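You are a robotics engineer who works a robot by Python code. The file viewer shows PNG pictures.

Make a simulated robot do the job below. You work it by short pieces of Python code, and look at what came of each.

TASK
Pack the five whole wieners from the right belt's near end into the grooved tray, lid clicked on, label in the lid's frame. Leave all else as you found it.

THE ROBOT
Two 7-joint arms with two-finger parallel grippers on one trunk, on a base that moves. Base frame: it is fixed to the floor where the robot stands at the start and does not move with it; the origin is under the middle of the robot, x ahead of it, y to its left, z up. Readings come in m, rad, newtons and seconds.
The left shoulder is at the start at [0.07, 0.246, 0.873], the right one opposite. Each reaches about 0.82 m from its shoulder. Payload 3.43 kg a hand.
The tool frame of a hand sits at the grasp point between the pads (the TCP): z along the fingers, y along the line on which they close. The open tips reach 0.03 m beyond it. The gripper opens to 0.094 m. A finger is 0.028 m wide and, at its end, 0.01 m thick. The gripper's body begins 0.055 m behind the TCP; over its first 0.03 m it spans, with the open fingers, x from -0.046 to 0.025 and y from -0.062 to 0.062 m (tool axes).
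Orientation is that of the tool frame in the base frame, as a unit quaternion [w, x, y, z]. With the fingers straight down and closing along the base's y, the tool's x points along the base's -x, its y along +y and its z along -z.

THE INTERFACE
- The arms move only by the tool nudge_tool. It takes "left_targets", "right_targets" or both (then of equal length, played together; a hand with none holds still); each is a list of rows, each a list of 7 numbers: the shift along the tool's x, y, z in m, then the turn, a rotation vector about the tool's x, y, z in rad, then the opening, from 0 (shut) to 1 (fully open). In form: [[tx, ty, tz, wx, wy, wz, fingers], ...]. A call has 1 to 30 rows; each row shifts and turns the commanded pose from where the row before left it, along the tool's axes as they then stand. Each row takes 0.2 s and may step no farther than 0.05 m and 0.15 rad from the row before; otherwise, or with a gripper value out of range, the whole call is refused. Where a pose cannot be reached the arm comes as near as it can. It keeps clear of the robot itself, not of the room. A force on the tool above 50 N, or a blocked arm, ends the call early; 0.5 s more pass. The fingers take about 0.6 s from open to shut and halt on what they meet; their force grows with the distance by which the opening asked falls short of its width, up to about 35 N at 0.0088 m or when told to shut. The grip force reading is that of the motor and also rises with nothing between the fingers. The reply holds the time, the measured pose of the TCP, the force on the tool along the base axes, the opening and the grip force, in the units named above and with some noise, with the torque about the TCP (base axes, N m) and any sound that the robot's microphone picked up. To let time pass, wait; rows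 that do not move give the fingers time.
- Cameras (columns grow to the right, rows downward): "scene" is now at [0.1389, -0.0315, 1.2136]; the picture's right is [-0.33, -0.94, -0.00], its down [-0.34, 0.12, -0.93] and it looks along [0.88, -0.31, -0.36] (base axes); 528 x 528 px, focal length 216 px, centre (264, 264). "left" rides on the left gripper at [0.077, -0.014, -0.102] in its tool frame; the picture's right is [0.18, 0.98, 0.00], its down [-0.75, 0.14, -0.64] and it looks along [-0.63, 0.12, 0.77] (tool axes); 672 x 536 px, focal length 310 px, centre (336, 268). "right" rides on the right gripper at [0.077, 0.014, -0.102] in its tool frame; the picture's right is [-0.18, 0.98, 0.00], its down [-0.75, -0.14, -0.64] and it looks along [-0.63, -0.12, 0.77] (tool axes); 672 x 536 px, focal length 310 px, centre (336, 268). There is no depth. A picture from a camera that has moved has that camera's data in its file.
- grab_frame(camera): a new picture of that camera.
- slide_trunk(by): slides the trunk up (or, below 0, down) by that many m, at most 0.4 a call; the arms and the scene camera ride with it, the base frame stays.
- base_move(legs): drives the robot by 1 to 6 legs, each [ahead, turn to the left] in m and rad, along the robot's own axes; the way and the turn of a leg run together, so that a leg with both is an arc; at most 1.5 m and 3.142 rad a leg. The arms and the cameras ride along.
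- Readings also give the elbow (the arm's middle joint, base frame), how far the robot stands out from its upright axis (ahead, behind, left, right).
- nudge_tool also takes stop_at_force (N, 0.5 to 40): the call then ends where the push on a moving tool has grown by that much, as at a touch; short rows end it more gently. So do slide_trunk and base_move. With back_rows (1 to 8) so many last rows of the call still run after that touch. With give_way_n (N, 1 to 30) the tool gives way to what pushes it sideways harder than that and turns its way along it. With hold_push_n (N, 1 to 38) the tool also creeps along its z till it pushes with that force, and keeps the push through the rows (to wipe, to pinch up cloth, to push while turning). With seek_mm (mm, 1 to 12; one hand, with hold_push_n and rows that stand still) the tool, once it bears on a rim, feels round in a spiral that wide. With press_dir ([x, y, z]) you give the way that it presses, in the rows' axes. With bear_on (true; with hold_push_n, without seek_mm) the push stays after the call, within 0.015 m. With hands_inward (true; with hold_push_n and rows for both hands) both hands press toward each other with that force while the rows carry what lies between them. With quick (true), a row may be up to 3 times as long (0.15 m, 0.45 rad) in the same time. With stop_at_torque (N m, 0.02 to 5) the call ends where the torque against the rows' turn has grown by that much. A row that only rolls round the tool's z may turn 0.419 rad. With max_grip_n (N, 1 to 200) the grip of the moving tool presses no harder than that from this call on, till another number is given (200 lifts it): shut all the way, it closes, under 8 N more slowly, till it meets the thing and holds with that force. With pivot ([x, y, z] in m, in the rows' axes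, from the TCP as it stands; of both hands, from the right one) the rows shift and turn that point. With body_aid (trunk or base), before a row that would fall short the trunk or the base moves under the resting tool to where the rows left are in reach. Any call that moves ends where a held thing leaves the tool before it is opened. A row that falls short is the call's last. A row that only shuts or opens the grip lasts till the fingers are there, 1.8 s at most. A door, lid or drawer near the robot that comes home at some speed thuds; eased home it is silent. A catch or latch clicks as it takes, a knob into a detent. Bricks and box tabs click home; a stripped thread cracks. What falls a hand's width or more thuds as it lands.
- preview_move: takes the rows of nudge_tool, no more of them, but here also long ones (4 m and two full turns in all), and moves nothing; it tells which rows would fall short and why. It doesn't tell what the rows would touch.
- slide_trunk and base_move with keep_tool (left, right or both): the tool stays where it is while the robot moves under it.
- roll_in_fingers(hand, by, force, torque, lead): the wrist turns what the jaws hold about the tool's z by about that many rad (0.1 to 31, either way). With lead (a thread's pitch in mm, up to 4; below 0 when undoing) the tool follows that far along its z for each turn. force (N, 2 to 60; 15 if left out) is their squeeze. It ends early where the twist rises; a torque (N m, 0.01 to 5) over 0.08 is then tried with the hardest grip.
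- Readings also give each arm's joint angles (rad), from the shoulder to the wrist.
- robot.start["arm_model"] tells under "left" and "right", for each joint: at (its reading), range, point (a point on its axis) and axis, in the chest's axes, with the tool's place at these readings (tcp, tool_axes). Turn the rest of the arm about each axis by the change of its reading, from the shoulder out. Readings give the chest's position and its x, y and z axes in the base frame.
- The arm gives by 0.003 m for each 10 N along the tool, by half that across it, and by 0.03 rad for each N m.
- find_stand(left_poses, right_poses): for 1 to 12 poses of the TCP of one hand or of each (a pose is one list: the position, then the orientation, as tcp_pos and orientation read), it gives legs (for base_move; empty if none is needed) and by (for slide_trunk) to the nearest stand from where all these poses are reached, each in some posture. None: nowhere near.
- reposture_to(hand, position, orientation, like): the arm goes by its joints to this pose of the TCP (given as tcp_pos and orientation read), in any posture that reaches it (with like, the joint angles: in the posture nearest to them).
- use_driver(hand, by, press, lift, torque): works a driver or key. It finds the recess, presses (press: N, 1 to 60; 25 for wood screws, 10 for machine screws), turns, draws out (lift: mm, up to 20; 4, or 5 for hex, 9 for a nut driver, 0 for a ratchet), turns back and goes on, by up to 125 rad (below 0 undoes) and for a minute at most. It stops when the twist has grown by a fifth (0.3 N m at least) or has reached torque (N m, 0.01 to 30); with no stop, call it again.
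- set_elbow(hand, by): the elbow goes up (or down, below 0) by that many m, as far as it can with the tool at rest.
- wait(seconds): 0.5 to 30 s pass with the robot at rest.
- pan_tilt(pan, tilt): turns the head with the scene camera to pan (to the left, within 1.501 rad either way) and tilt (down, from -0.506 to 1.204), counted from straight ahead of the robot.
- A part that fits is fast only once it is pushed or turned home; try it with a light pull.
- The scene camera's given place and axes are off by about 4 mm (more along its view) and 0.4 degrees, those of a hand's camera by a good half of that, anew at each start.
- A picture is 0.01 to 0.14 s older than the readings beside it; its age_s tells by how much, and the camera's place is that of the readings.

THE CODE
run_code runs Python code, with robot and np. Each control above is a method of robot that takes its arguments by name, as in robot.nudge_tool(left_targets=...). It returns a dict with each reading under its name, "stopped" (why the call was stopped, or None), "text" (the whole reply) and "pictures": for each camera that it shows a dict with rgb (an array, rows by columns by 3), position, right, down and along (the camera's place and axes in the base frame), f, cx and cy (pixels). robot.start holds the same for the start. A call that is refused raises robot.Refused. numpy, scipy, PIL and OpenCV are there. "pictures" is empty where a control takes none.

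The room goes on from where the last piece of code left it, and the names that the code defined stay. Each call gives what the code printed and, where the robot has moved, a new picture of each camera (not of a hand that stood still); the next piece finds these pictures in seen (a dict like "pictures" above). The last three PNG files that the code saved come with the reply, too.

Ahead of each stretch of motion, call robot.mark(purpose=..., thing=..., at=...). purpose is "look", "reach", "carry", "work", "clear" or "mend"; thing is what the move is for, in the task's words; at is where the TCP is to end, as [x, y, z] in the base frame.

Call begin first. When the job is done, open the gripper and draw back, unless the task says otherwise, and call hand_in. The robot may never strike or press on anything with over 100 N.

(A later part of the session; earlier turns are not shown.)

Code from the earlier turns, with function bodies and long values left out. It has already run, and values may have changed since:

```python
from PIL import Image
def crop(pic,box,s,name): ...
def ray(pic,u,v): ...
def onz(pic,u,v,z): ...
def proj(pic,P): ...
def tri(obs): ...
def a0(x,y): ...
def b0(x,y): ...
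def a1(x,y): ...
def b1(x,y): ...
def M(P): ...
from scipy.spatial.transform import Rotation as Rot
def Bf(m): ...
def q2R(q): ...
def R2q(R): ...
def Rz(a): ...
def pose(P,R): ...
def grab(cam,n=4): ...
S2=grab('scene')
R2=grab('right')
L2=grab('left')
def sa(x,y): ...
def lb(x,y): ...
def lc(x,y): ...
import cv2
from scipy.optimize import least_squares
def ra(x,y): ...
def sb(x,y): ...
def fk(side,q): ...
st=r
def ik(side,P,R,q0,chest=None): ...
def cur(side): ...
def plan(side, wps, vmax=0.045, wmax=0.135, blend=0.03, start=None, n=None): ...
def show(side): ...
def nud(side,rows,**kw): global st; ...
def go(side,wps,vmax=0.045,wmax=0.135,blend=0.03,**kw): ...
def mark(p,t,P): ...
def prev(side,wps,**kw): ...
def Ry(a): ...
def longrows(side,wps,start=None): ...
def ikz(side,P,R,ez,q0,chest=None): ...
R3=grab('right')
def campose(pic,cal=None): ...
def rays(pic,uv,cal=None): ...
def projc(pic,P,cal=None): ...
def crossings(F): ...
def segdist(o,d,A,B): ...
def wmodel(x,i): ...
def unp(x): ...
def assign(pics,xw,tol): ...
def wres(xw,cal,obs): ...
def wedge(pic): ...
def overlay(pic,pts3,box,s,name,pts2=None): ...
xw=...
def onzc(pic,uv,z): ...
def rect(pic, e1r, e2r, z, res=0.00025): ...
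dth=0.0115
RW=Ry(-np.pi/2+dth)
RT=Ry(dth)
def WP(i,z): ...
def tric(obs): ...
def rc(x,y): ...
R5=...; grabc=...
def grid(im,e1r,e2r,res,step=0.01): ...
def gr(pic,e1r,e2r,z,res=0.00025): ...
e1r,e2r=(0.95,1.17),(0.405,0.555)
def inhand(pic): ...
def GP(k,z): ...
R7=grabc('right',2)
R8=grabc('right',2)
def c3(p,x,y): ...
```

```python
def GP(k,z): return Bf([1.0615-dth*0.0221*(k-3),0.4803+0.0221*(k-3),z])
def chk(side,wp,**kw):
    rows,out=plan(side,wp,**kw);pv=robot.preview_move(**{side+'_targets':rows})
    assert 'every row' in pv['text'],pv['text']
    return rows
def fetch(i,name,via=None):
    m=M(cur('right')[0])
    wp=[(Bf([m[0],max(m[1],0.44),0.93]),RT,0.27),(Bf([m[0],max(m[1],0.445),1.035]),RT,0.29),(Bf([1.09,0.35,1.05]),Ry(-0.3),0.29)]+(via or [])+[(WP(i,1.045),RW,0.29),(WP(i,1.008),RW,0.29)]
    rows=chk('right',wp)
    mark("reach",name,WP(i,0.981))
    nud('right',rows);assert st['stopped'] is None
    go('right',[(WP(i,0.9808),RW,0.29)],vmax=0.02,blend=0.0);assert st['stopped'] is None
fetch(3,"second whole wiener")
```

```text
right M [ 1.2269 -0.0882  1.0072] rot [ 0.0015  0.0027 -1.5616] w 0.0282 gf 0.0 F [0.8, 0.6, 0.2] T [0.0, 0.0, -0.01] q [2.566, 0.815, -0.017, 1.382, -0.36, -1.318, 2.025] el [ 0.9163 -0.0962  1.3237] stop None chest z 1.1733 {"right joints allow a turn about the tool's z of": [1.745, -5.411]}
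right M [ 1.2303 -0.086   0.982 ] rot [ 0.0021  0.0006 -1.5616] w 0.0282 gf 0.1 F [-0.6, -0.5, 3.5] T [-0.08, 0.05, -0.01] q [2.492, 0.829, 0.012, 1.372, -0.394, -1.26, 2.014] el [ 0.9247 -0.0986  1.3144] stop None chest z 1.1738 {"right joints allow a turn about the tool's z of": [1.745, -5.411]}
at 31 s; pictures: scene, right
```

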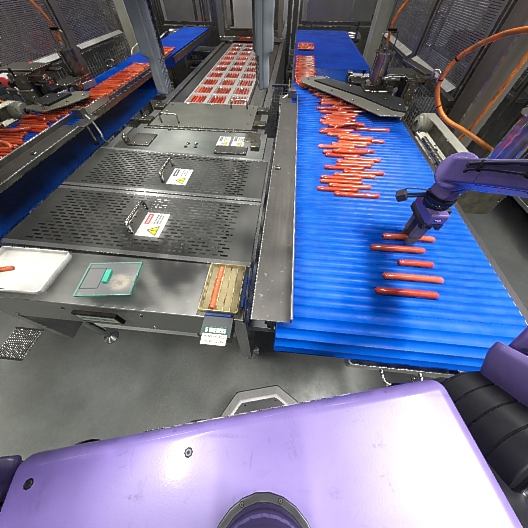

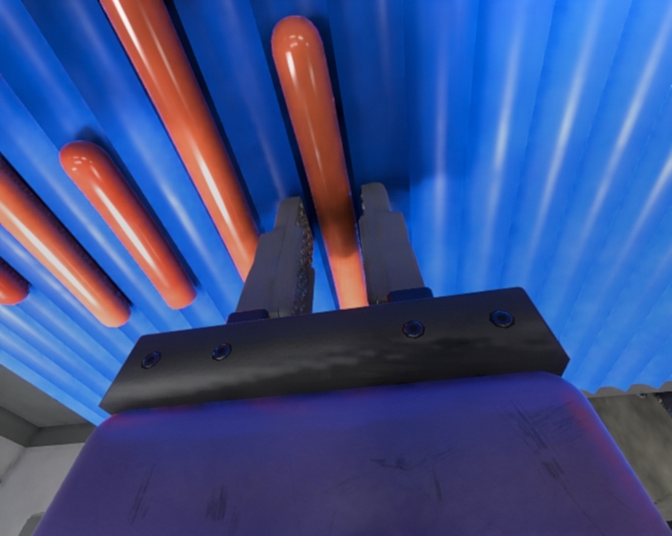

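```python
def bring(i,k,z,name,via=None,off=0.0):
    nud('right',[[0,0,0,0,0,0,0.0]],max_grip_n=8)
    assert 0.015<st['right_gripper_width']<0.02
    o=Bf([0,off,0])
    g=M(GP(k,z)+o)
    wp=[(WP(i,1.045),RW,0)]+(via or [])+[(Bf([1.09,0.35,1.05]),Ry(-0.3),0),(Bf([g[0],max(g[1],0.455),1.035]),RT,0),(Bf([g[0],max(g[1],0.445),0.94]),RT,0),(GP(k,0.90)+o,RT,0)]
    rows=chk('right',wp)
    mark("carry",name+" into the grooved tray",GP(k,z)+o)
    nud('right',rows);assert st['stopped'] is None
    p=grabc('right',2);print(inhand(p));return p
R9=bring(3,2,0.8595,"second wiener")
Image.fromarray(np.hstack([gr(R9,e1r,e2r,z) for z in (0.842,0.8285)])).save('a.png')
```

```text
right M [ 1.2299 -0.0856  0.9821] rot [ 0.0027 -0.0015 -1.5588] w 0.0172 gf 5.0 F [-0.1, -0.2, 3.4] T [0.02, 0.04, -0.01] q [2.494, 0.827, 0.012, 1.374, -0.394, -1.26, 2.014] el [ 0.9233 -0.0988  1.309 ] stop None chest z 1.1737 {'left_mean force': [0.02, -0.05, -0.04], 'right_mean force': [-0.39, -0.28, 2.96], "right joints allow a turn about the tool's z of": [1.745, -5.411]}
right M [1.0617 0.4576 0.8957] rot [-0.0014 -0.0025  0.0098] w 0.0168 gf 4.4 F [0.6, 0.1, -1.6] T [0.01, 0.0, 0.02] q [2.011, -0.12, 0.768, 1.408, -0.557, -1.072, 1.623] el [0.9772 0.1915 1.2716] stop None chest z 1.1728 {"right joints allow a turn about the tool's z of": [1.396, -5.061]}
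(array([-0.0031,  0.0013,  0.0277, -0.0261,  0.0234]), np.int64(411))
at 37 s; pictures: scene, right, a.png
```

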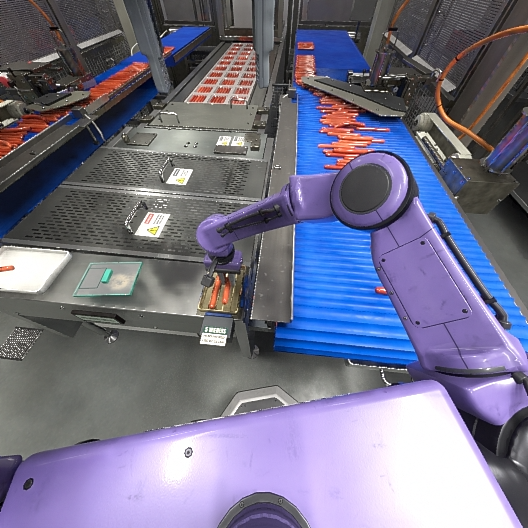

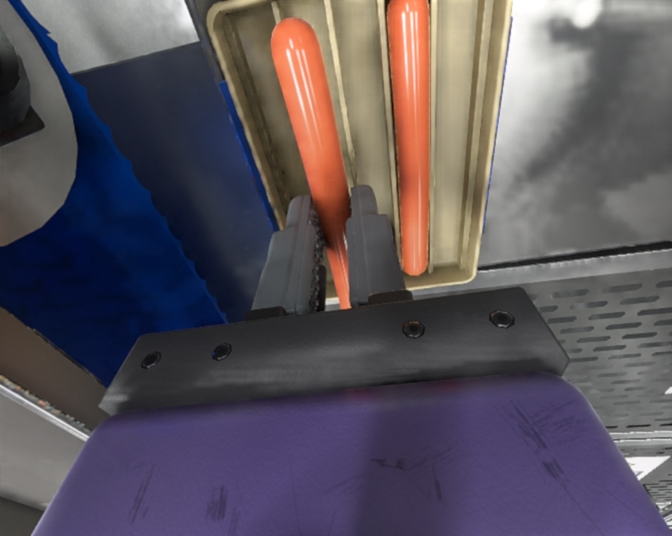

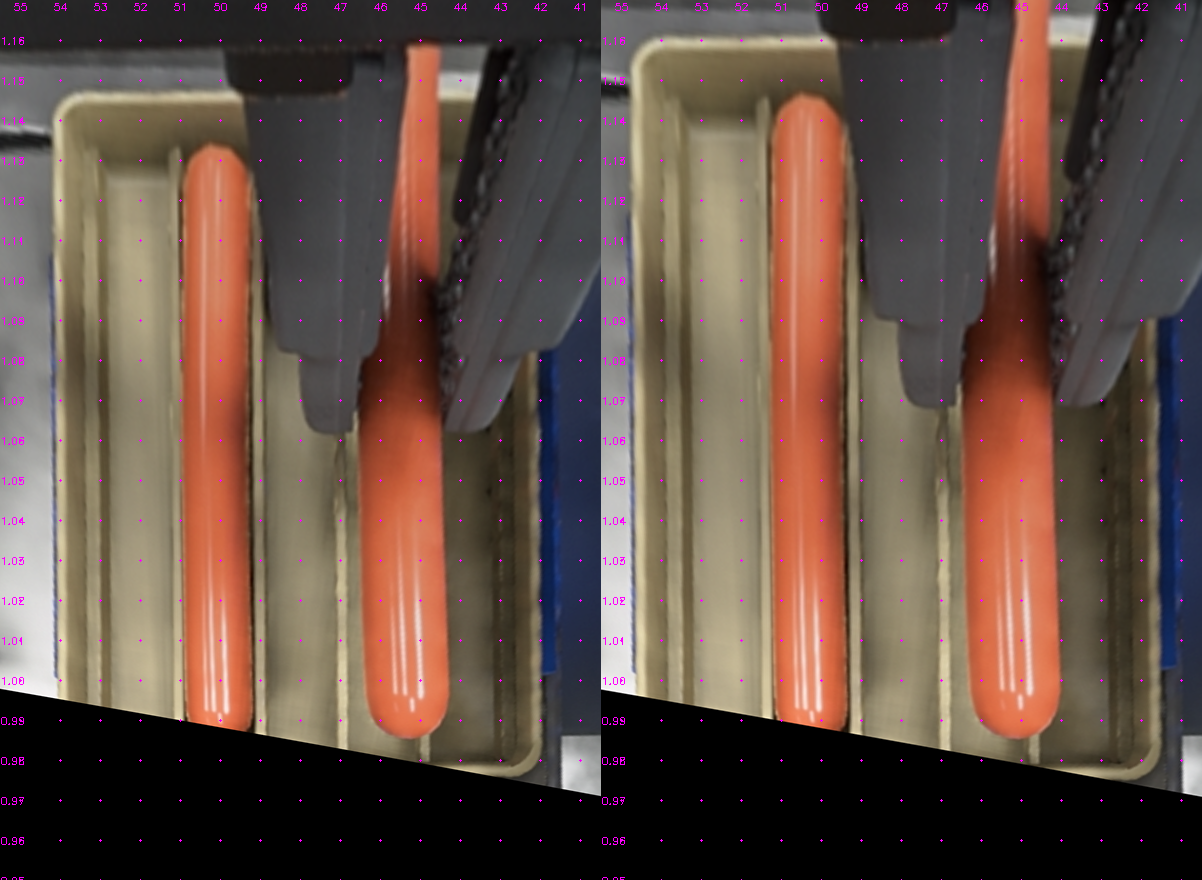

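```python
def GP(k,z): return Bf([1.0595-dth*0.0221*(k-3),0.4806+0.0221*(k-3),z])
def put(k,z,name,off=0.0,R=None):
    go('right',[(GP(k,z)+Bf([0,off,0]),RT if R is None else R,0)],vmax=0.02,blend=0);assert st['stopped'] is None
    assert abs(st['right_wrist_force'][2])<6
    mark("clear",name+" in the grooved tray",cur('right')[0])
    nud('right',[[0,0,0,0,0,0,0.27]])
    return grabc('right',2)
R10=put(2,0.8598,"second wiener")
crop(R10,(150,0,600,330),2.5,'a.png')
```

```text
right M [1.0624 0.4588 0.8613] rot [-0.0014 -0.0025  0.0078] w 0.0168 gf 5.2 F [-0.1, -0.9, -0.8] T [0.0, -0.02, 0.01] q [1.939, -0.161, 0.721, 1.367, -0.59, -1.009, 1.606] el [0.9773 0.2046 1.2539] stop None chest z 1.1739 {"right joints allow a turn about the tool's z of": [1.396, -5.061]}
right M [1.0629 0.459  0.8613] rot [0.0003 0.0063 0.0098] w 0.025 gf 0.1 F [-0.3, -1.0, -0.2] T [0.02, -0.01, -0.02] q [1.934, -0.157, 0.724, 1.358, -0.579, -1.019, 1.599] el [0.9813 0.2035 1.2531] stop None chest z 1.1739 {'left_mean force': [0.05, -0.1, 0.23], 'right_mean force': [-0.14, 0.1, -0.5], "right joints allow a turn about the tool's z of": [1.396, -5.061]}
at 38 s; pictures: scene, right, a.png
```

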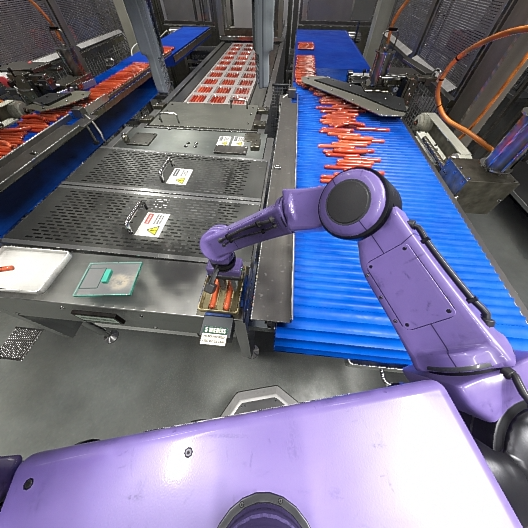

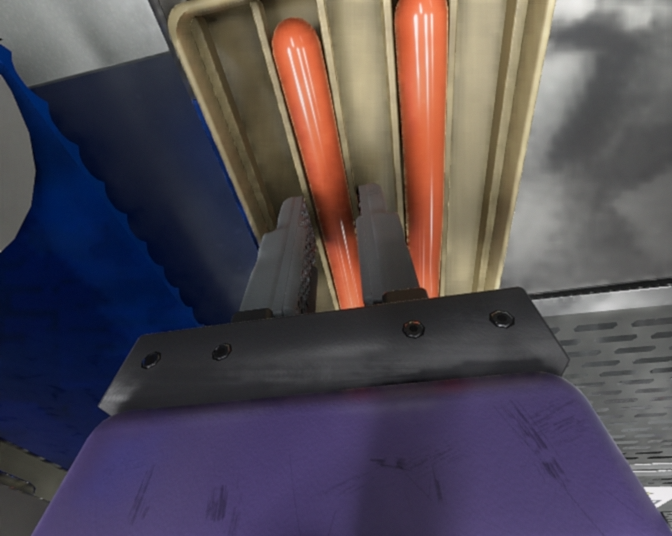

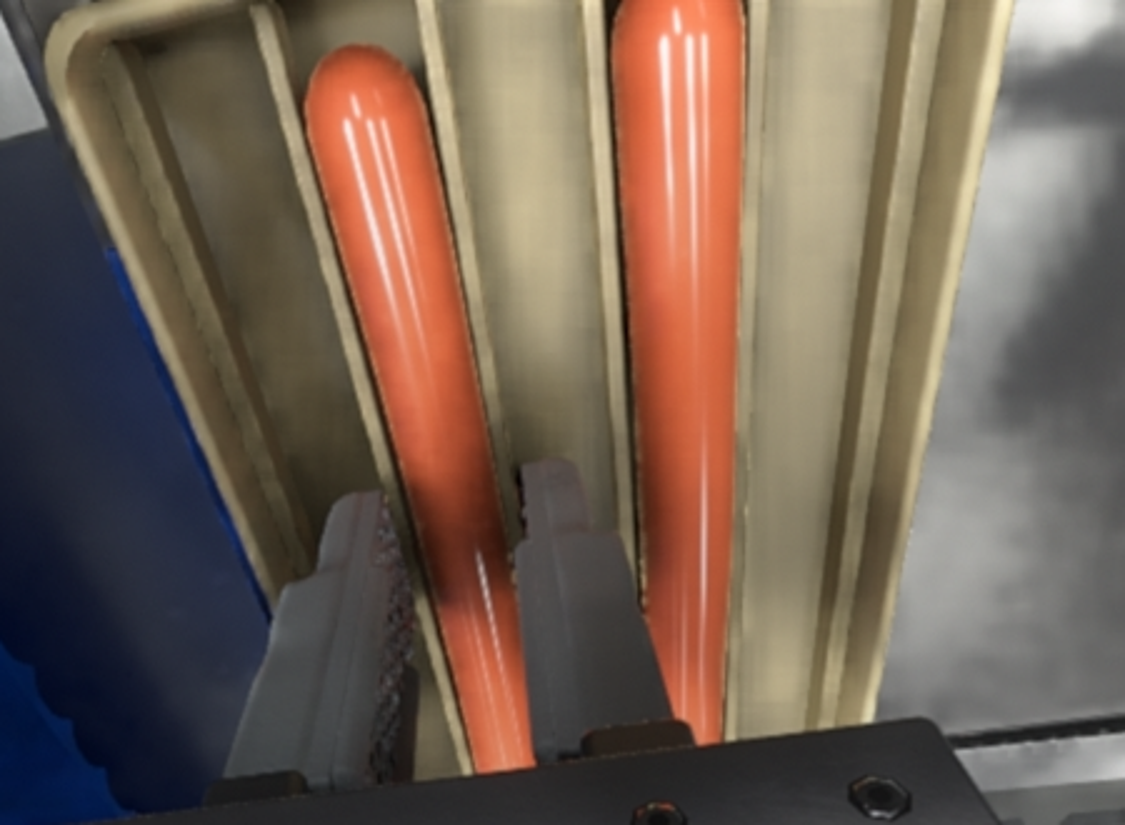

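```python
print(robot.grab_frame(camera='right').keys())
MOUNT={}
def camR(p): return np.array([p['right'],p['down'],p['along']]).T
for side in ('left','right'):
    p=robot.start['pictures'][side];R=q2R(robot.start[side+'_orientation']);P=np.array(robot.start[side+'_tcp_pos'])
    MOUNT[side]=(R.T@(p['position']-P),R.T@camR(p))
print(MOUNT)
def tcp_of(p,side):
    R=Rot.from_matrix(camR(p)@MOUNT[side][1].T).as_matrix();return p['position']-R@MOUNT[side][0],R
def settle(side,n=3):
    p=grab(side,n);p['cam']=side[0];P,R=tcp_of(p,side);p['tcp']=(P,R)
    st[side+'_tcp_pos']=list(P);st[side+'_orientation']=R2q(R);return p
for p in (R5,R9,R10): print(M(p['tcp'][0]),M(tcp_of(p,'right')[0]))
m=M(cur('right')[0]);i=2
def fetch1(i,name,via=None):
    m=M(cur('right')[0])
    wp=[(Bf([m[0],max(m[1],0.44),0.93]),RT,0.27),(Bf([m[0],max(m[1],0.45),1.035]),RT,0.29),(Bf([1.09,0.35,1.05]),Ry(-0.3),0.29)]+(via or [])+[(WP(i,1.045),RW,0.29),(WP(i,1.008),RW,0.29)]
    rows=chk('right',wp)
    mark("reach",name,WP(i,0.981))
    nud('right',rows);assert st['stopped'] is None
fetch1(2,"third whole wiener")
```

```text
dict_keys(['stopped', 'text', 'taken', 'pictures'])
{'left': (array([ 0.077 , -0.0142, -0.1021]), array([[ 0.1829, -0.7548, -0.63  ],
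       [ 0.9832,  0.1411,  0.1165],
       [ 0.0009, -0.6407,  0.7678]])), 'right': (array([ 0.0772,  0.0156, -0.1024]), array([[-0.1847, -0.7539, -0.6304],
       [ 0.9828, -0.1417, -0.1186],
       [ 0.0001, -0.6415,  0.7671]]))}
[1.0596 0.5025 0.9451] [1.0599 0.5034 0.9446]
[1.0617 0.4576 0.8957] [1.0637 0.4579 0.897 ]
[1.0629 0.459  0.8613] [1.0636 0.4581 0.8614]
right M [ 1.179  -0.042   1.0058] rot [ 0.0006 -0.0021 -1.5544] w 0.025 gf 0.0 F [0.1, 0.4, -0.9] T [0.02, 0.03, -0.02] q [2.756, 0.775, -0.11, 1.688, -0.454, -1.203, 2.149] el [ 0.8862 -0.1     1.3497] stop None chest z 1.174 {"right joints allow a turn about the tool's z of": [1.745, -5.585]}
at 42 s; pictures: scene, right
```

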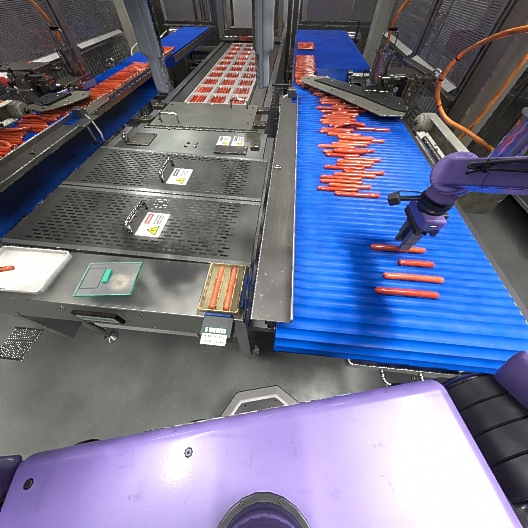

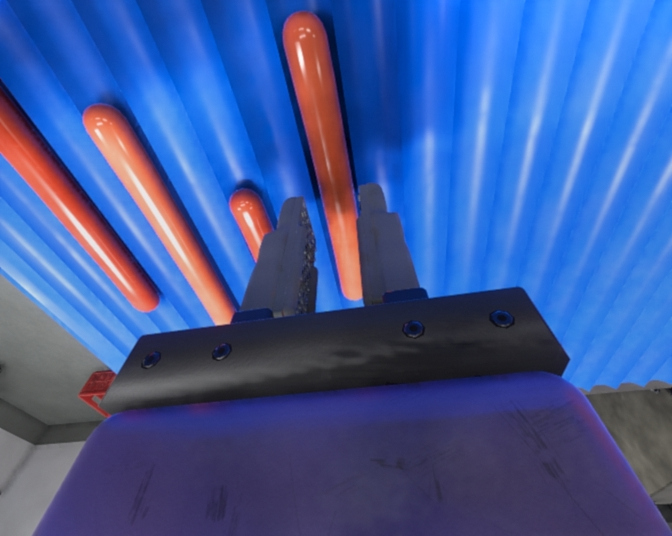

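```python
def orth(A): return Rot.from_matrix(np.array(A).T).as_matrix()
MOUNT={'right':(np.array([0.077,0.0143,-0.102]),orth([[-0.183,0.9831,0],[-0.7542,-0.1404,-0.6415],[-0.6307,-0.1174,0.7671]])),
       'left':(np.array([0.077,-0.0143,-0.102]),orth([[0.183,0.9831,0],[-0.7542,0.1404,-0.6415],[-0.6307,0.1174,0.7671]]))}
def fetch2(i):
    p=settle('right');print(M(p['tcp'][0]))
    go('right',[(WP(i,0.9812),RW,0.27)],vmax=0.015,blend=0.0);assert st['stopped'] is None
    assert np.linalg.norm(cur('right')[0]-WP(i,0.9812))<0.003 and cur('right')[0][2]<0.9826 and abs(st['right_wrist_force'][2])<8
    return p
R11=fetch2(2)
R12=bring(2,3,0.869,"third wiener")
R12=settle('right');print(M(R12['tcp'][0]),inhand(R12))
Image.fromarray(np.hstack([gr(R12,e1r,e2r,z) for z in (0.842,0.8285)])).save('a.png')
```

```text
[ 1.1797 -0.0426  1.0056]
right M [ 1.1795 -0.0444  0.9838] rot [ 0.0021  0.0006 -1.5633] w 0.025 gf 0.1 F [0.2, -0.8, 0.7] T [-0.03, 0.01, 0.04] q [2.709, 0.782, -0.113, 1.688, -0.478, -1.141, 2.136] el [ 0.896  -0.099   1.3454] stop None chest z 1.174 {"right joints allow a turn about the tool's z of": [1.745, -5.585]}
Traceback (most recent call last):
  File "code30", line 10, in <module>
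    R11=fetch2(2)
  File "code30", line 8, in fetch2
    assert np.linalg.norm(cur('right')[0]-WP(i,0.9812))<0.003 and cur('right')[0][2]<0.9826 and abs(st['right_wrist_force'][2])<8
           ^^^^^^^^^^^^^^^^^^^^^^^^^^^^^^^^^^^^^^^^^^^^^^^^^^^^^^^^^^^^^^^^^^^^^^^^^^^^^^^^^^^^^^^^^^^^^^^^^^^^^^^^^^^^^^^^^^^^^^
AssertionError
at 43 s; pictures: scene, right
```

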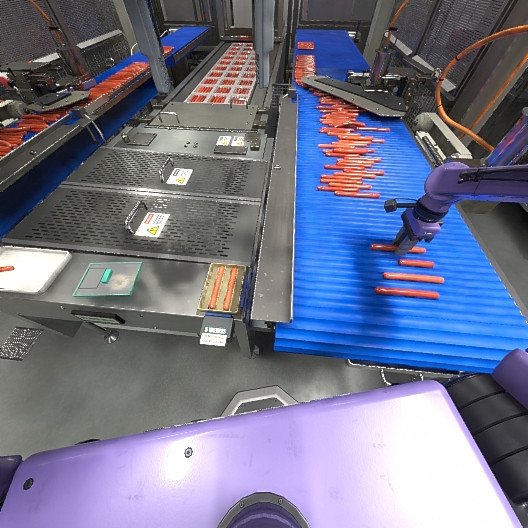

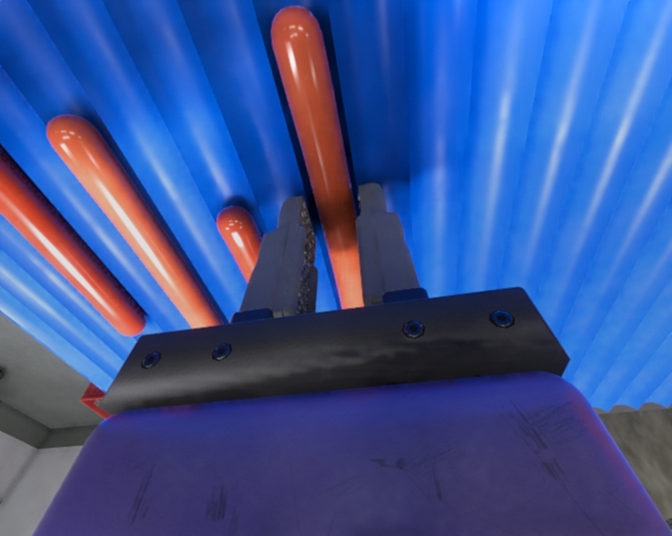

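```python
R11=settle('right');print(M(R11['tcp'][0]))
def fitw(i,pics):
    x=np.array([xw[2*i],xw[2*i+1],0.158,0.0115])
    def mod(x):
        c=Bf([x[0],x[1],0.9537]);u=Bf([-np.sin(x[3]),np.cos(x[3]),0])*(x[2]/2-0.009);return c-u,c+u
    E=[rays(p,wedge(p)) for p in pics]
    for tol in (0.005,0.002):
        EE=[(o,d[np.abs(segdist(o,d,*mod(x))[0]-0.009)<tol]) for o,d in E]
        x=least_squares(lambda x:np.r_[np.concatenate([segdist(o,d,*mod(x))[0]-0.009 for o,d in EE]),(x[2]-0.158)*0.01]*1000,x,x_scale=0.001).x
    return np.r_[x,x[1]+x[2]/2]
for i in range(5): print(i,fitw(i,[R2]),fitw(i,[S2]))
print(fitw(4,[R3]),fitw(2,[R11]),fitw(1,[R11]))
```

```text
[ 1.1809 -0.044   0.9837]
0 [ 1.0291 -0.0296  0.1591  0.0085  0.0499] [ 1.0291 -0.0297  0.1572  0.0036  0.0489]
1 [ 1.0786 -0.0588  0.159   0.0089  0.0207] [ 1.0783 -0.0594  0.1572  0.0038  0.0192]
2 [ 1.1795 -0.0428  0.1587  0.0098  0.0366] [ 1.18   -0.0434  0.1565 -0.      0.0349]
3 [ 1.2298 -0.0872  0.1588  0.0107 -0.0077] [ 1.2303 -0.0878  0.1561  0.0034 -0.0098]
4 [ 1.2789 -0.1166  0.1588  0.0109 -0.0372] [ 1.2798 -0.1176  0.1557  0.0011 -0.0398]
[ 1.2786 -0.1166  0.1583  0.0132 -0.0375] [ 1.1811 -0.0421  0.158   0.0165  0.0369] [ 1.0818 -0.0577  0.158   0.0219  0.0213]
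at 43 s; pictures: none, as the robot has not moved
```

```python
xw[5]=-0.0422;xw[4]=1.1803;xw[3]=-0.0583;xw[1]=-0.0293;xw[2]=1.0795
go('right',[(WP(2,0.9808),RW,0.27)],vmax=0.015,blend=0.0)
assert cur('right')[0][2]<0.9826
R12=bring(2,3,0.869,"third wiener")
R12=settle('right');print(M(R12['tcp'][0]),inhand(R12))
Image.fromarray(np.hstack([gr(R12,e1r,e2r,z) for z in (0.842,0.8285)])).save('a.png')
```

```text
right M [ 1.1795 -0.0432  0.9817] rot [ 0.0027 -0.0015 -1.5561] w 0.025 gf 0.1 F [-0.9, -2.1, 1.4] T [-0.07, 0.01, -0.01] q [2.704, 0.782, -0.112, 1.693, -0.487, -1.131, 2.131] el [ 0.8928 -0.1011  1.3409] stop None chest z 1.1741 {"right joints allow a turn about the tool's z of": [1.745, -5.585]}
right M [ 1.1797 -0.0431  0.9817] rot [-0.0027  0.0015 -1.5571] w 0.017 gf 7.9 F [0.6, -1.1, 2.7] T [0.02, -0.09, -0.02] q [2.704, 0.78, -0.113, 1.693, -0.482, -1.134, 2.131] el [ 0.8949 -0.0971  1.3437] stop None chest z 1.174 {'left_mean force': [0.07, -0.01, -0.28], 'right_mean force': [-0.06, -0.74, 2.92], "right joints allow a turn about the tool's z of": [1.745, -5.585]}
right M [1.0559 0.4815 0.902 ] rot [-0.0025  0.0014  0.0117] w 0.017 gf 7.5 F [-0.6, -0.1, -0.1] T [-0.03, 0.0, -0.01] q [1.988, -0.178, 0.792, 1.33, -0.522, -1.121, 1.641] el [0.9716 0.2093 1.2701] stop None chest z 1.1743 {"right joints allow a turn about the tool's z of": [1.222, -5.061]}
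(array([-0.0003, -0.0003,  0.0273, -0.0045,  0.0055]), np.int64(271))
[1.0561 0.4822 0.9012] (array([-0.    , -0.001 ,  0.0273, -0.0091,  0.0057]), np.int64(273))
at 49 s; pictures: scene, right, a.png
```

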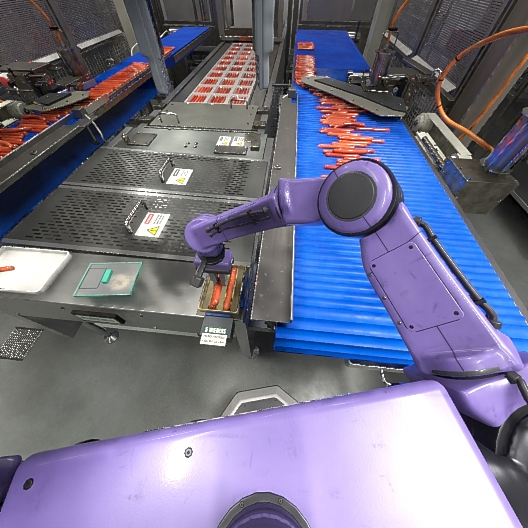

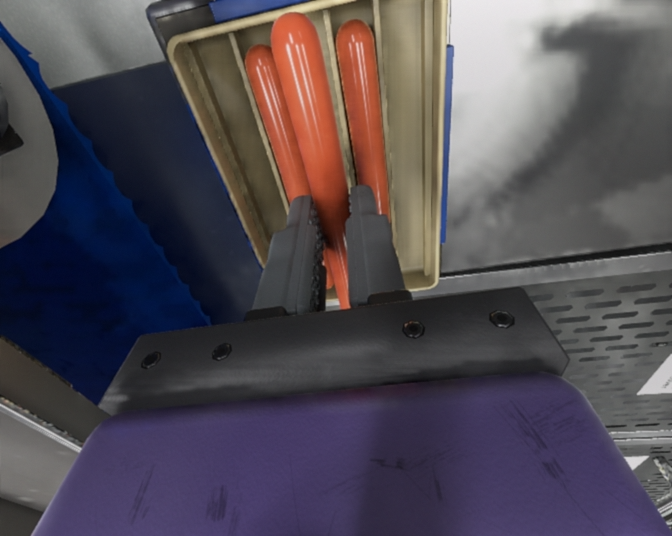

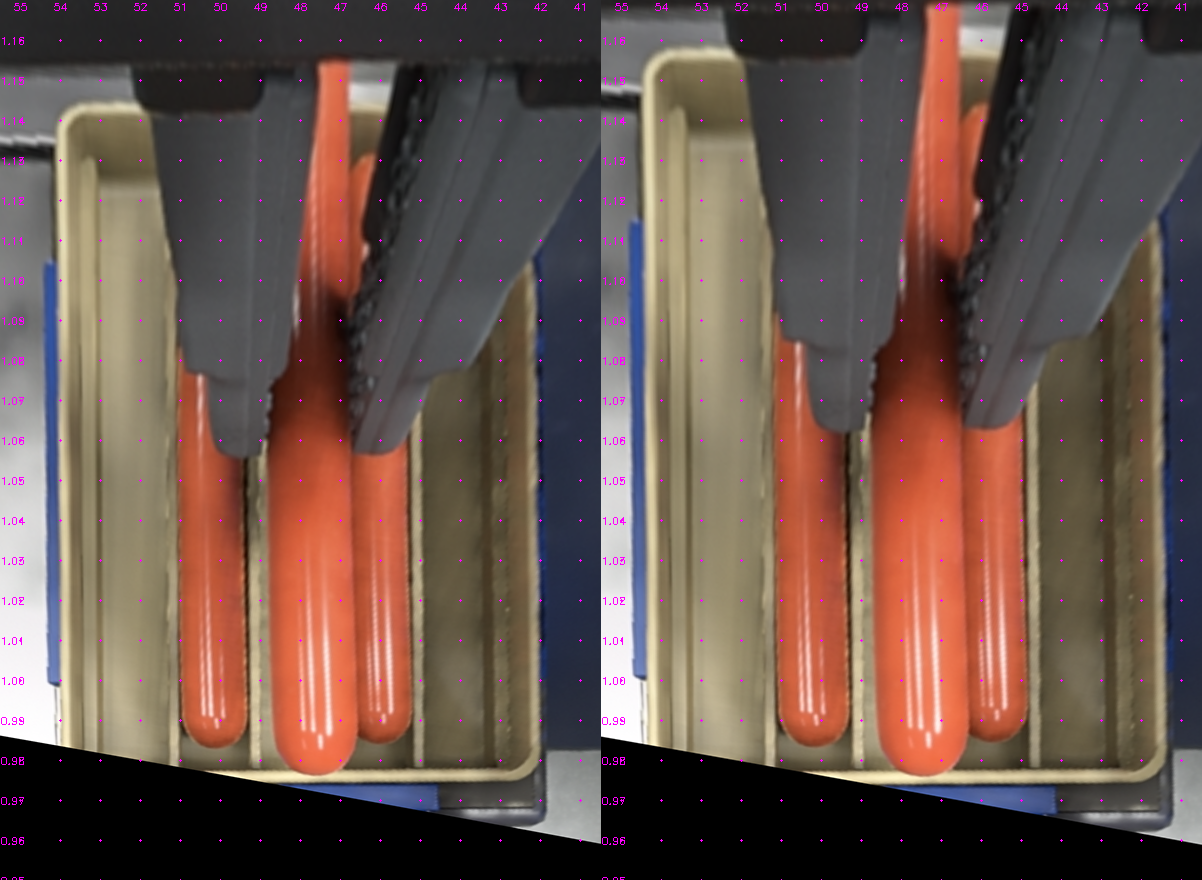

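```python
def GP(k,z): return Bf([1.0612-dth*0.0221*(k-3),0.4803+0.0221*(k-3),z])
R13=put(3,0.8685,"third wiener")
crop(R13,(150,0,600,330),2.5,'a.png')
```

```text
right M [1.0625 0.4803 0.8673] rot [-0.0025  0.0014  0.0117] w 0.017 gf 7.5 F [-0.5, 0.2, -0.9] T [-0.01, -0.01, -0.02] q [1.909, -0.206, 0.744, 1.272, -0.55, -1.07, 1.606] el [0.9763 0.2144 1.2478] stop None chest z 1.1743 {"right joints allow a turn about the tool's z of": [1.222, -5.061]}
right M [1.0624 0.4802 0.8675] rot [-0.0019 -0.0005  0.0117] w 0.0258 gf 0.0 F [0.2, 0.1, 0.5] T [-0.01, 0.0, -0.01] q [1.911, -0.206, 0.742, 1.276, -0.553, -1.065, 1.604] el [0.974  0.22   1.2487] stop None chest z 1.1743 {'left_mean force': [-0.1, -0.06, -0.06], 'right_mean force': [-0.1, -0.31, -0.02], "right joints allow a turn about the tool's z of": [1.222, -5.061]}
at 51 s; pictures: scene, right, a.png
```

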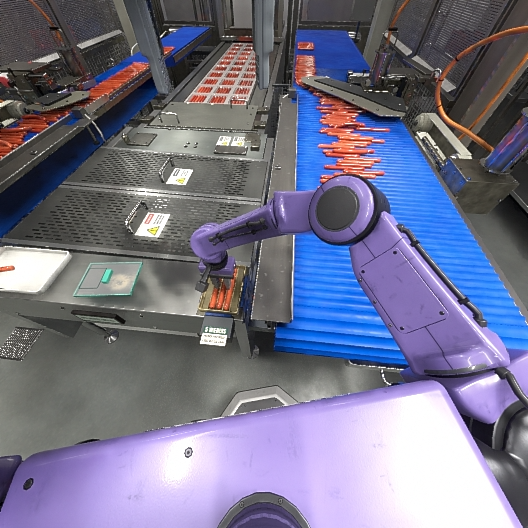

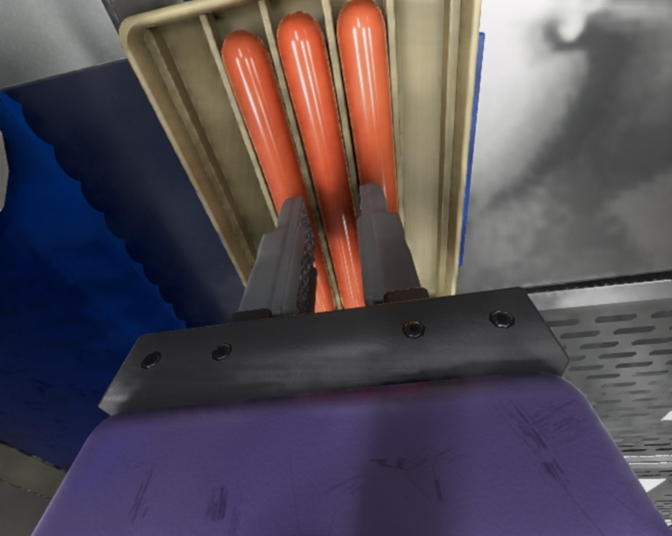

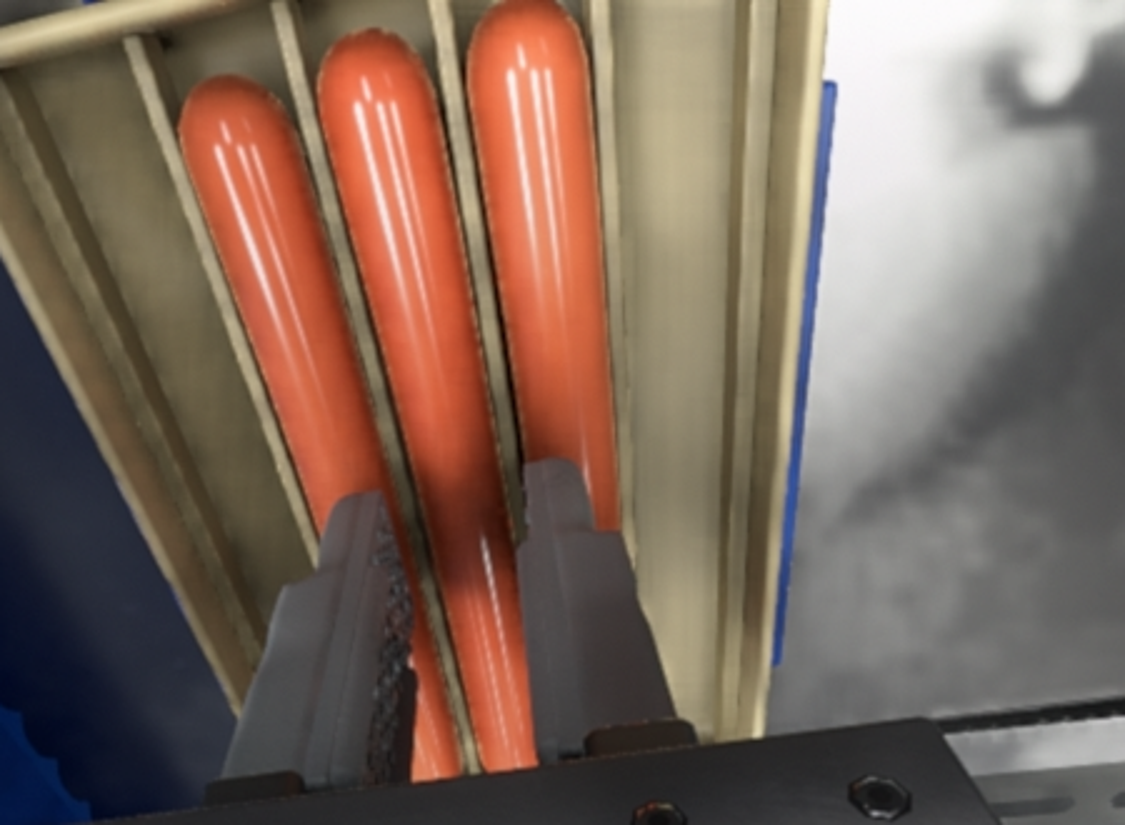

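```python
via=[(Bf([1.12,0.18,1.05]),Ry(-0.85),0.29)]
try: fetch1(1,"fourth whole wiener")
except AssertionError as e:
    print(e); 
    if 'fall short' in str(e): fetch1(1,"fourth whole wiener",via)
p=settle('right');print(M(p['tcp'][0]));f=fitw(1,[p]);print(f,fitw(0,[p]))
xw[2:4]=f[:2]
go('right',[(WP(1,0.9805),RW,0.27)],vmax=0.015,blend=0.0)
```

```text
right M [ 1.082 -0.059  1.006] rot [ 0.0058  0.0039 -1.5526] w 0.0258 gf 0.0 F [-0.1, -0.5, 0.5] T [0.0, 0.0, 0.06] q [2.443, 1.826, 0.876, 2.065, -0.85, -2.258, 2.927] el [ 0.7878 -0.2093  1.1186] stop None chest z 1.173 {"right joints allow a turn about the tool's z of": [0.0, -6.283]}
[ 1.0811 -0.0587  1.0064]
[ 1.0774 -0.0575  0.1585  0.0155  0.0217] [ 1.0285 -0.0318  0.158   0.0134  0.0472]
right M [ 1.0785 -0.0592  0.9828] rot [ 0.0039 -0.0058 -1.5616] w 0.0258 gf 0.3 F [-0.1, -1.1, 3.2] T [-0.04, -0.1, -0.01] q [2.431, 1.852, 0.824, 2.082, -0.949, -2.183, 2.89] el [ 0.7821 -0.207   1.1168] stop None chest z 1.1747 {"right joints allow a turn about the tool's z of": [0.175, -6.283]}
at 56 s; pictures: scene, right
```

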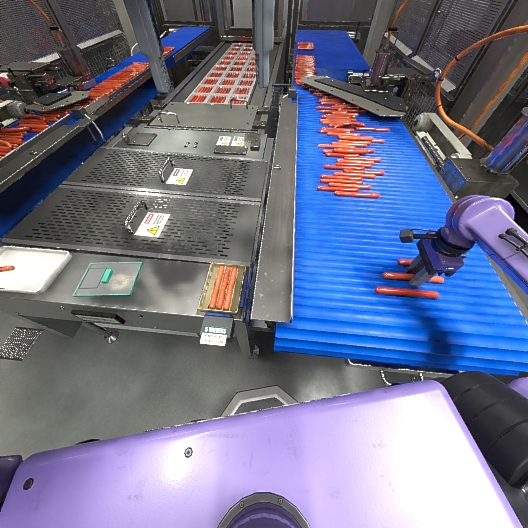

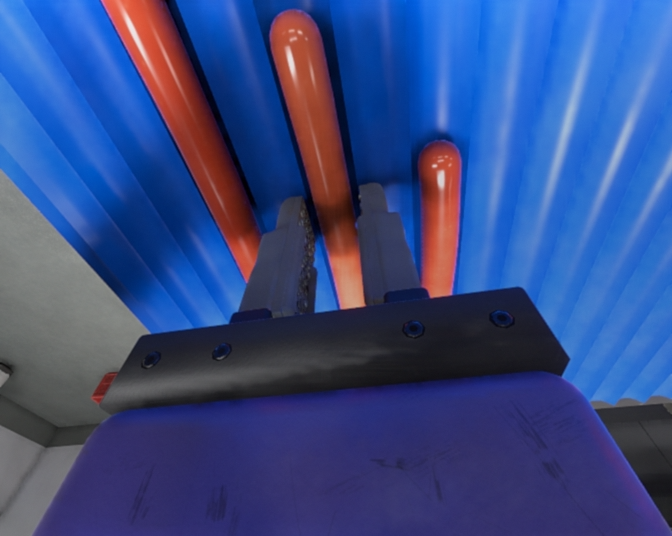

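```python
R14=bring(1,1,0.8735,"fourth wiener")
R14=settle('right');print(M(R14['tcp'][0]),inhand(R14))
Image.fromarray(np.hstack([gr(R14,e1r,e2r,z) for z in (0.842,0.8285)])).save('a.png')
```

```text
right M [ 1.0779 -0.059   0.9829] rot [ 0.0061 -0.0052 -1.5616] w 0.0172 gf 7.3 F [-0.8, 0.2, 4.1] T [0.02, 0.08, 0.0] q [2.431, 1.855, 0.826, 2.084, -0.948, -2.185, 2.889] el [ 0.7829 -0.2103  1.1163] stop None chest z 1.1747 {'left_mean force': [-0.21, 0.17, -0.1], 'right_mean force': [-0.87, -0.16, 3.43], "right joints allow a turn about the tool's z of": [0.175, -6.283]}
right M [1.0636 0.4363 0.8937] rot [-0.0049  0.0028  0.0117] w 0.0169 gf 7.1 F [-0.2, -0.4, -0.7] T [0.02, 0.05, 0.03] q [1.669, 0.182, 1.204, 1.491, -1.014, -1.468, 1.939] el [1.021  0.1214 1.191 ] stop None chest z 1.1748 {"right joints allow a turn about the tool's z of": [1.745, -5.236]}
(array([ 0.0018,  0.0003,  0.0277, -0.0305,  0.0211]), np.int64(433))
[1.0622 0.4363 0.8939] (array([ 0.0004,  0.0004,  0.0277, -0.0305,  0.0214]), np.int64(431))
at 61 s; pictures: scene, right, a.png
```

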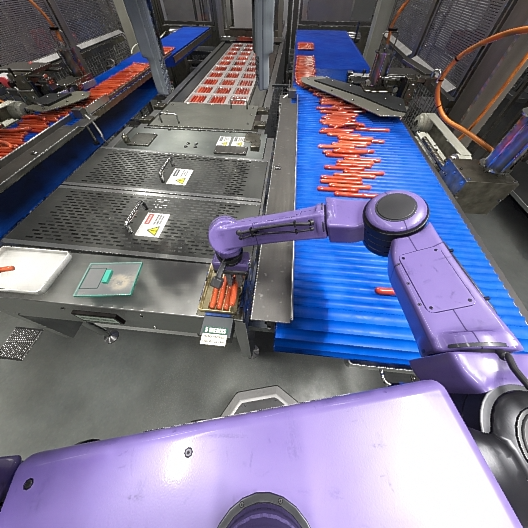

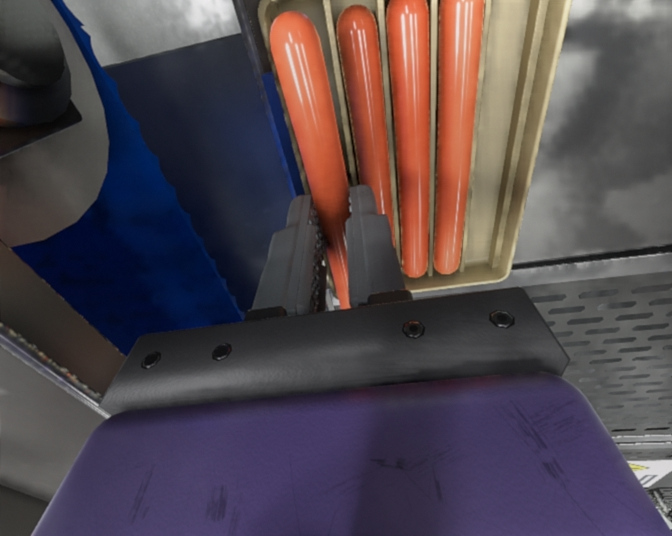

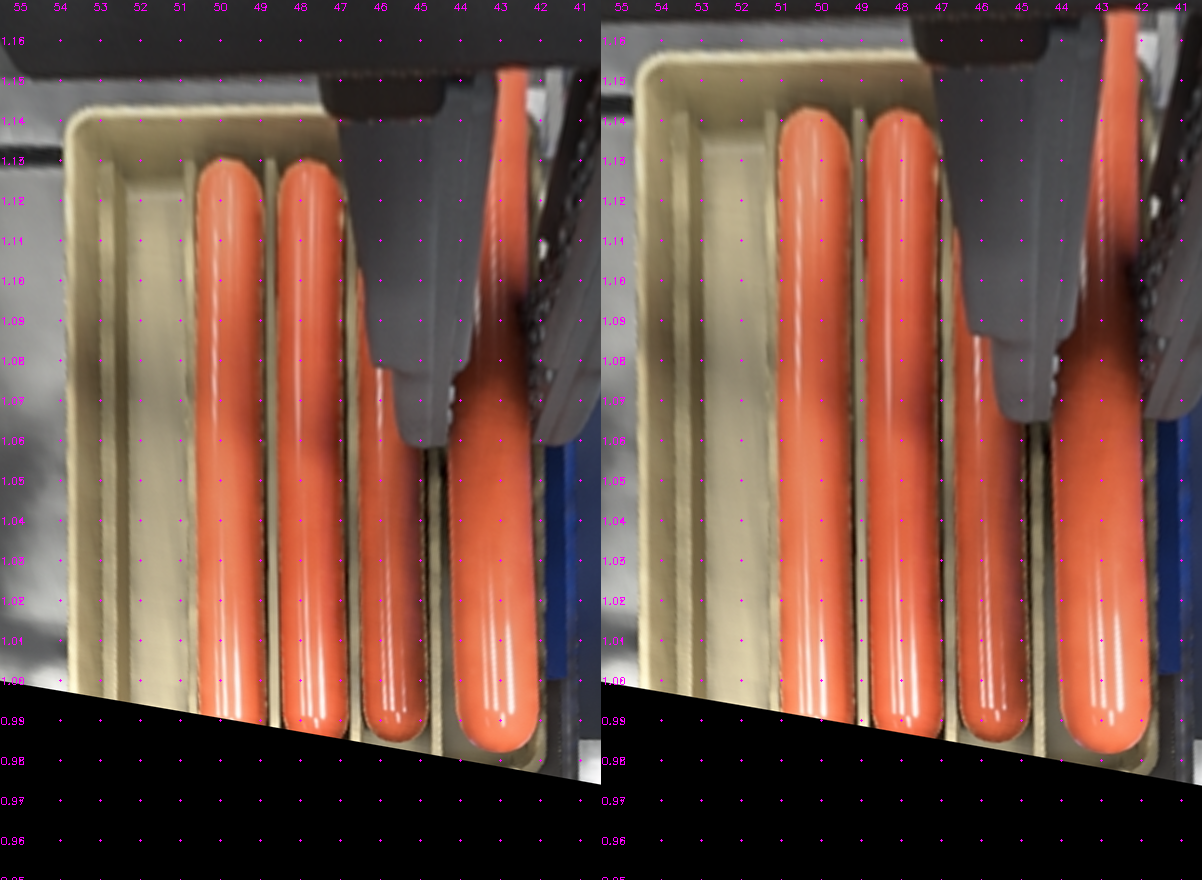

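```python
R15=put(1,0.8728,"fourth wiener",off=-0.0008,R=Ry(dth-0.015))
crop(R15,(150,0,600,330),2.5,'a.png')
m=M(cur('right')[0]);i=0
for v in ([],via):
    wp=[(Bf([m[0],max(m[1],0.44),0.93]),RT,0.27),(Bf([m[0],max(m[1],0.45),1.035]),RT,0.29),(Bf([1.09,0.35,1.05]),Ry(-0.3),0.29)]+v+[(WP(i,1.045),RW,0.29),(WP(i,0.981),RW,0.29),(WP(i,1.045),RW,0.29)]+v+[(Bf([1.09,0.35,1.05]),Ry(-0.3),0),(GP(5,1.03),RT,0),(GP(5,0.873),RT,0)]
    print(robot.preview_move(right_targets=longrows('right',wp))['text'])
```

```text
right M [1.0612 0.4347 0.8737] rot [ 0.0028  0.0049 -0.0048] w 0.0169 gf 7.5 F [0.0, 1.2, 0.4] T [-0.02, 0.01, 0.02] q [1.641, 0.178, 1.175, 1.485, -1.056, -1.412, 1.937] el [1.0204 0.1227 1.1842] stop None chest z 1.1748 {"right joints allow a turn about the tool's z of": [1.745, -5.061]}
right M [1.0612 0.4347 0.8736] rot [ 0.0033  0.003  -0.0048] w 0.0251 gf 0.1 F [-0.1, -0.7, 0.0] T [0.0, 0.01, 0.02] q [1.641, 0.178, 1.175, 1.485, -1.056, -1.412, 1.937] el [1.0204 0.1227 1.1842] stop None chest z 1.1748 {'left_mean force': [-0.5, 0.0, -0.09], 'right_mean force': [-0.41, -0.18, -0.07], "right joints allow a turn about the tool's z of": [1.745, -5.061]}
every row is in reach
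every row is in reach
at 63 s; pictures: scene, right, a.png
```

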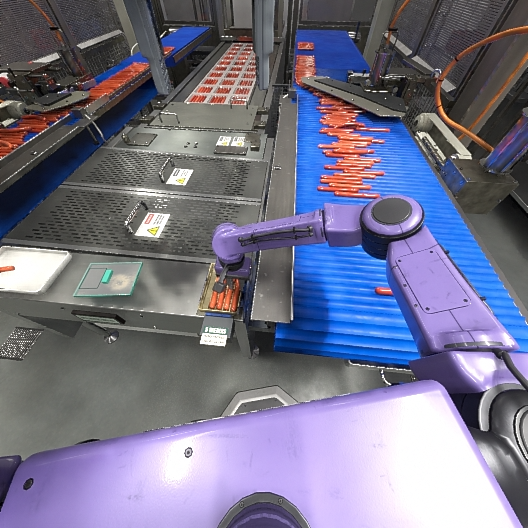

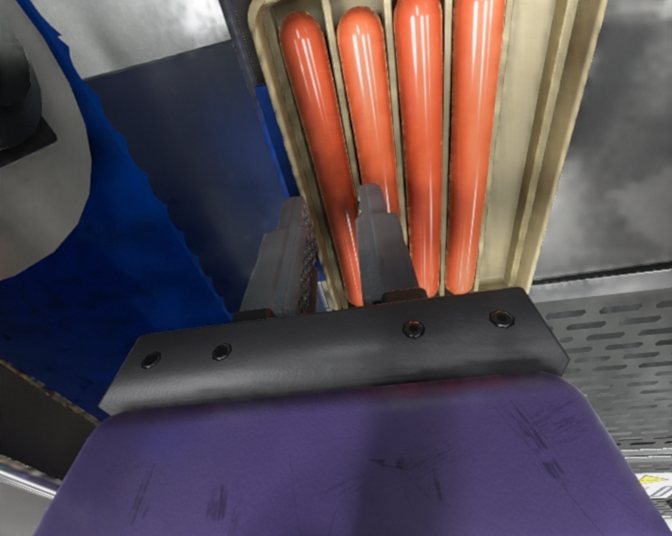

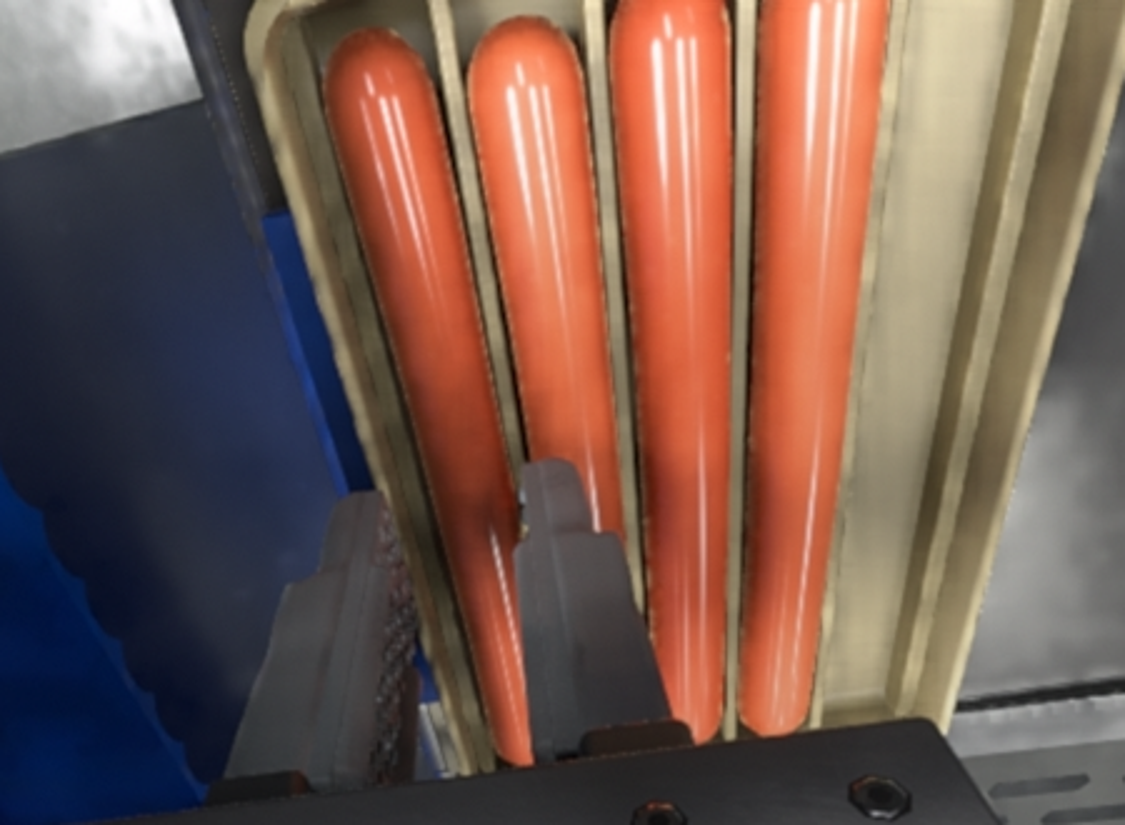

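```python
fetch1(0,"fifth whole wiener")
p=settle('right');print(M(p['tcp'][0]));f=fitw(0,[p]);print(f)
xw[0:2]=f[:2]
go('right',[(WP(0,0.981),RW,0.27)],vmax=0.015,blend=0.0)
```

```text
right M [ 1.0281 -0.03    1.0101] rot [ 0.0012 -0.0043 -1.5526] w 0.0278 gf 0.1 F [-0.3, 0.4, 0.3] T [-0.01, -0.01, 0.02] q [1.609, 1.869, 1.625, 2.299, -0.85, -2.021, 2.916] el [ 0.7522 -0.2187  1.1721] stop None chest z 1.1733 {"right joints allow a turn about the tool's z of": [0.175, -6.283]}
[ 1.0287 -0.0289  1.0096]
[ 1.0297 -0.0274  0.1587  0.0122  0.052 ]
right M [ 1.0306 -0.028   0.9826] rot [ 0.0015  0.0027 -1.5633] w 0.0249 gf 0.1 F [0.6, -1.1, 2.0] T [-0.06, 0.01, 0.02] q [1.595, 1.862, 1.543, 2.292, -0.96, -1.909, 2.866] el [ 0.7539 -0.2185  1.1718] stop None chest z 1.1734 {"right joints allow a turn about the tool's z of": [0.175, -6.283]}
at 69 s; pictures: scene, right
```

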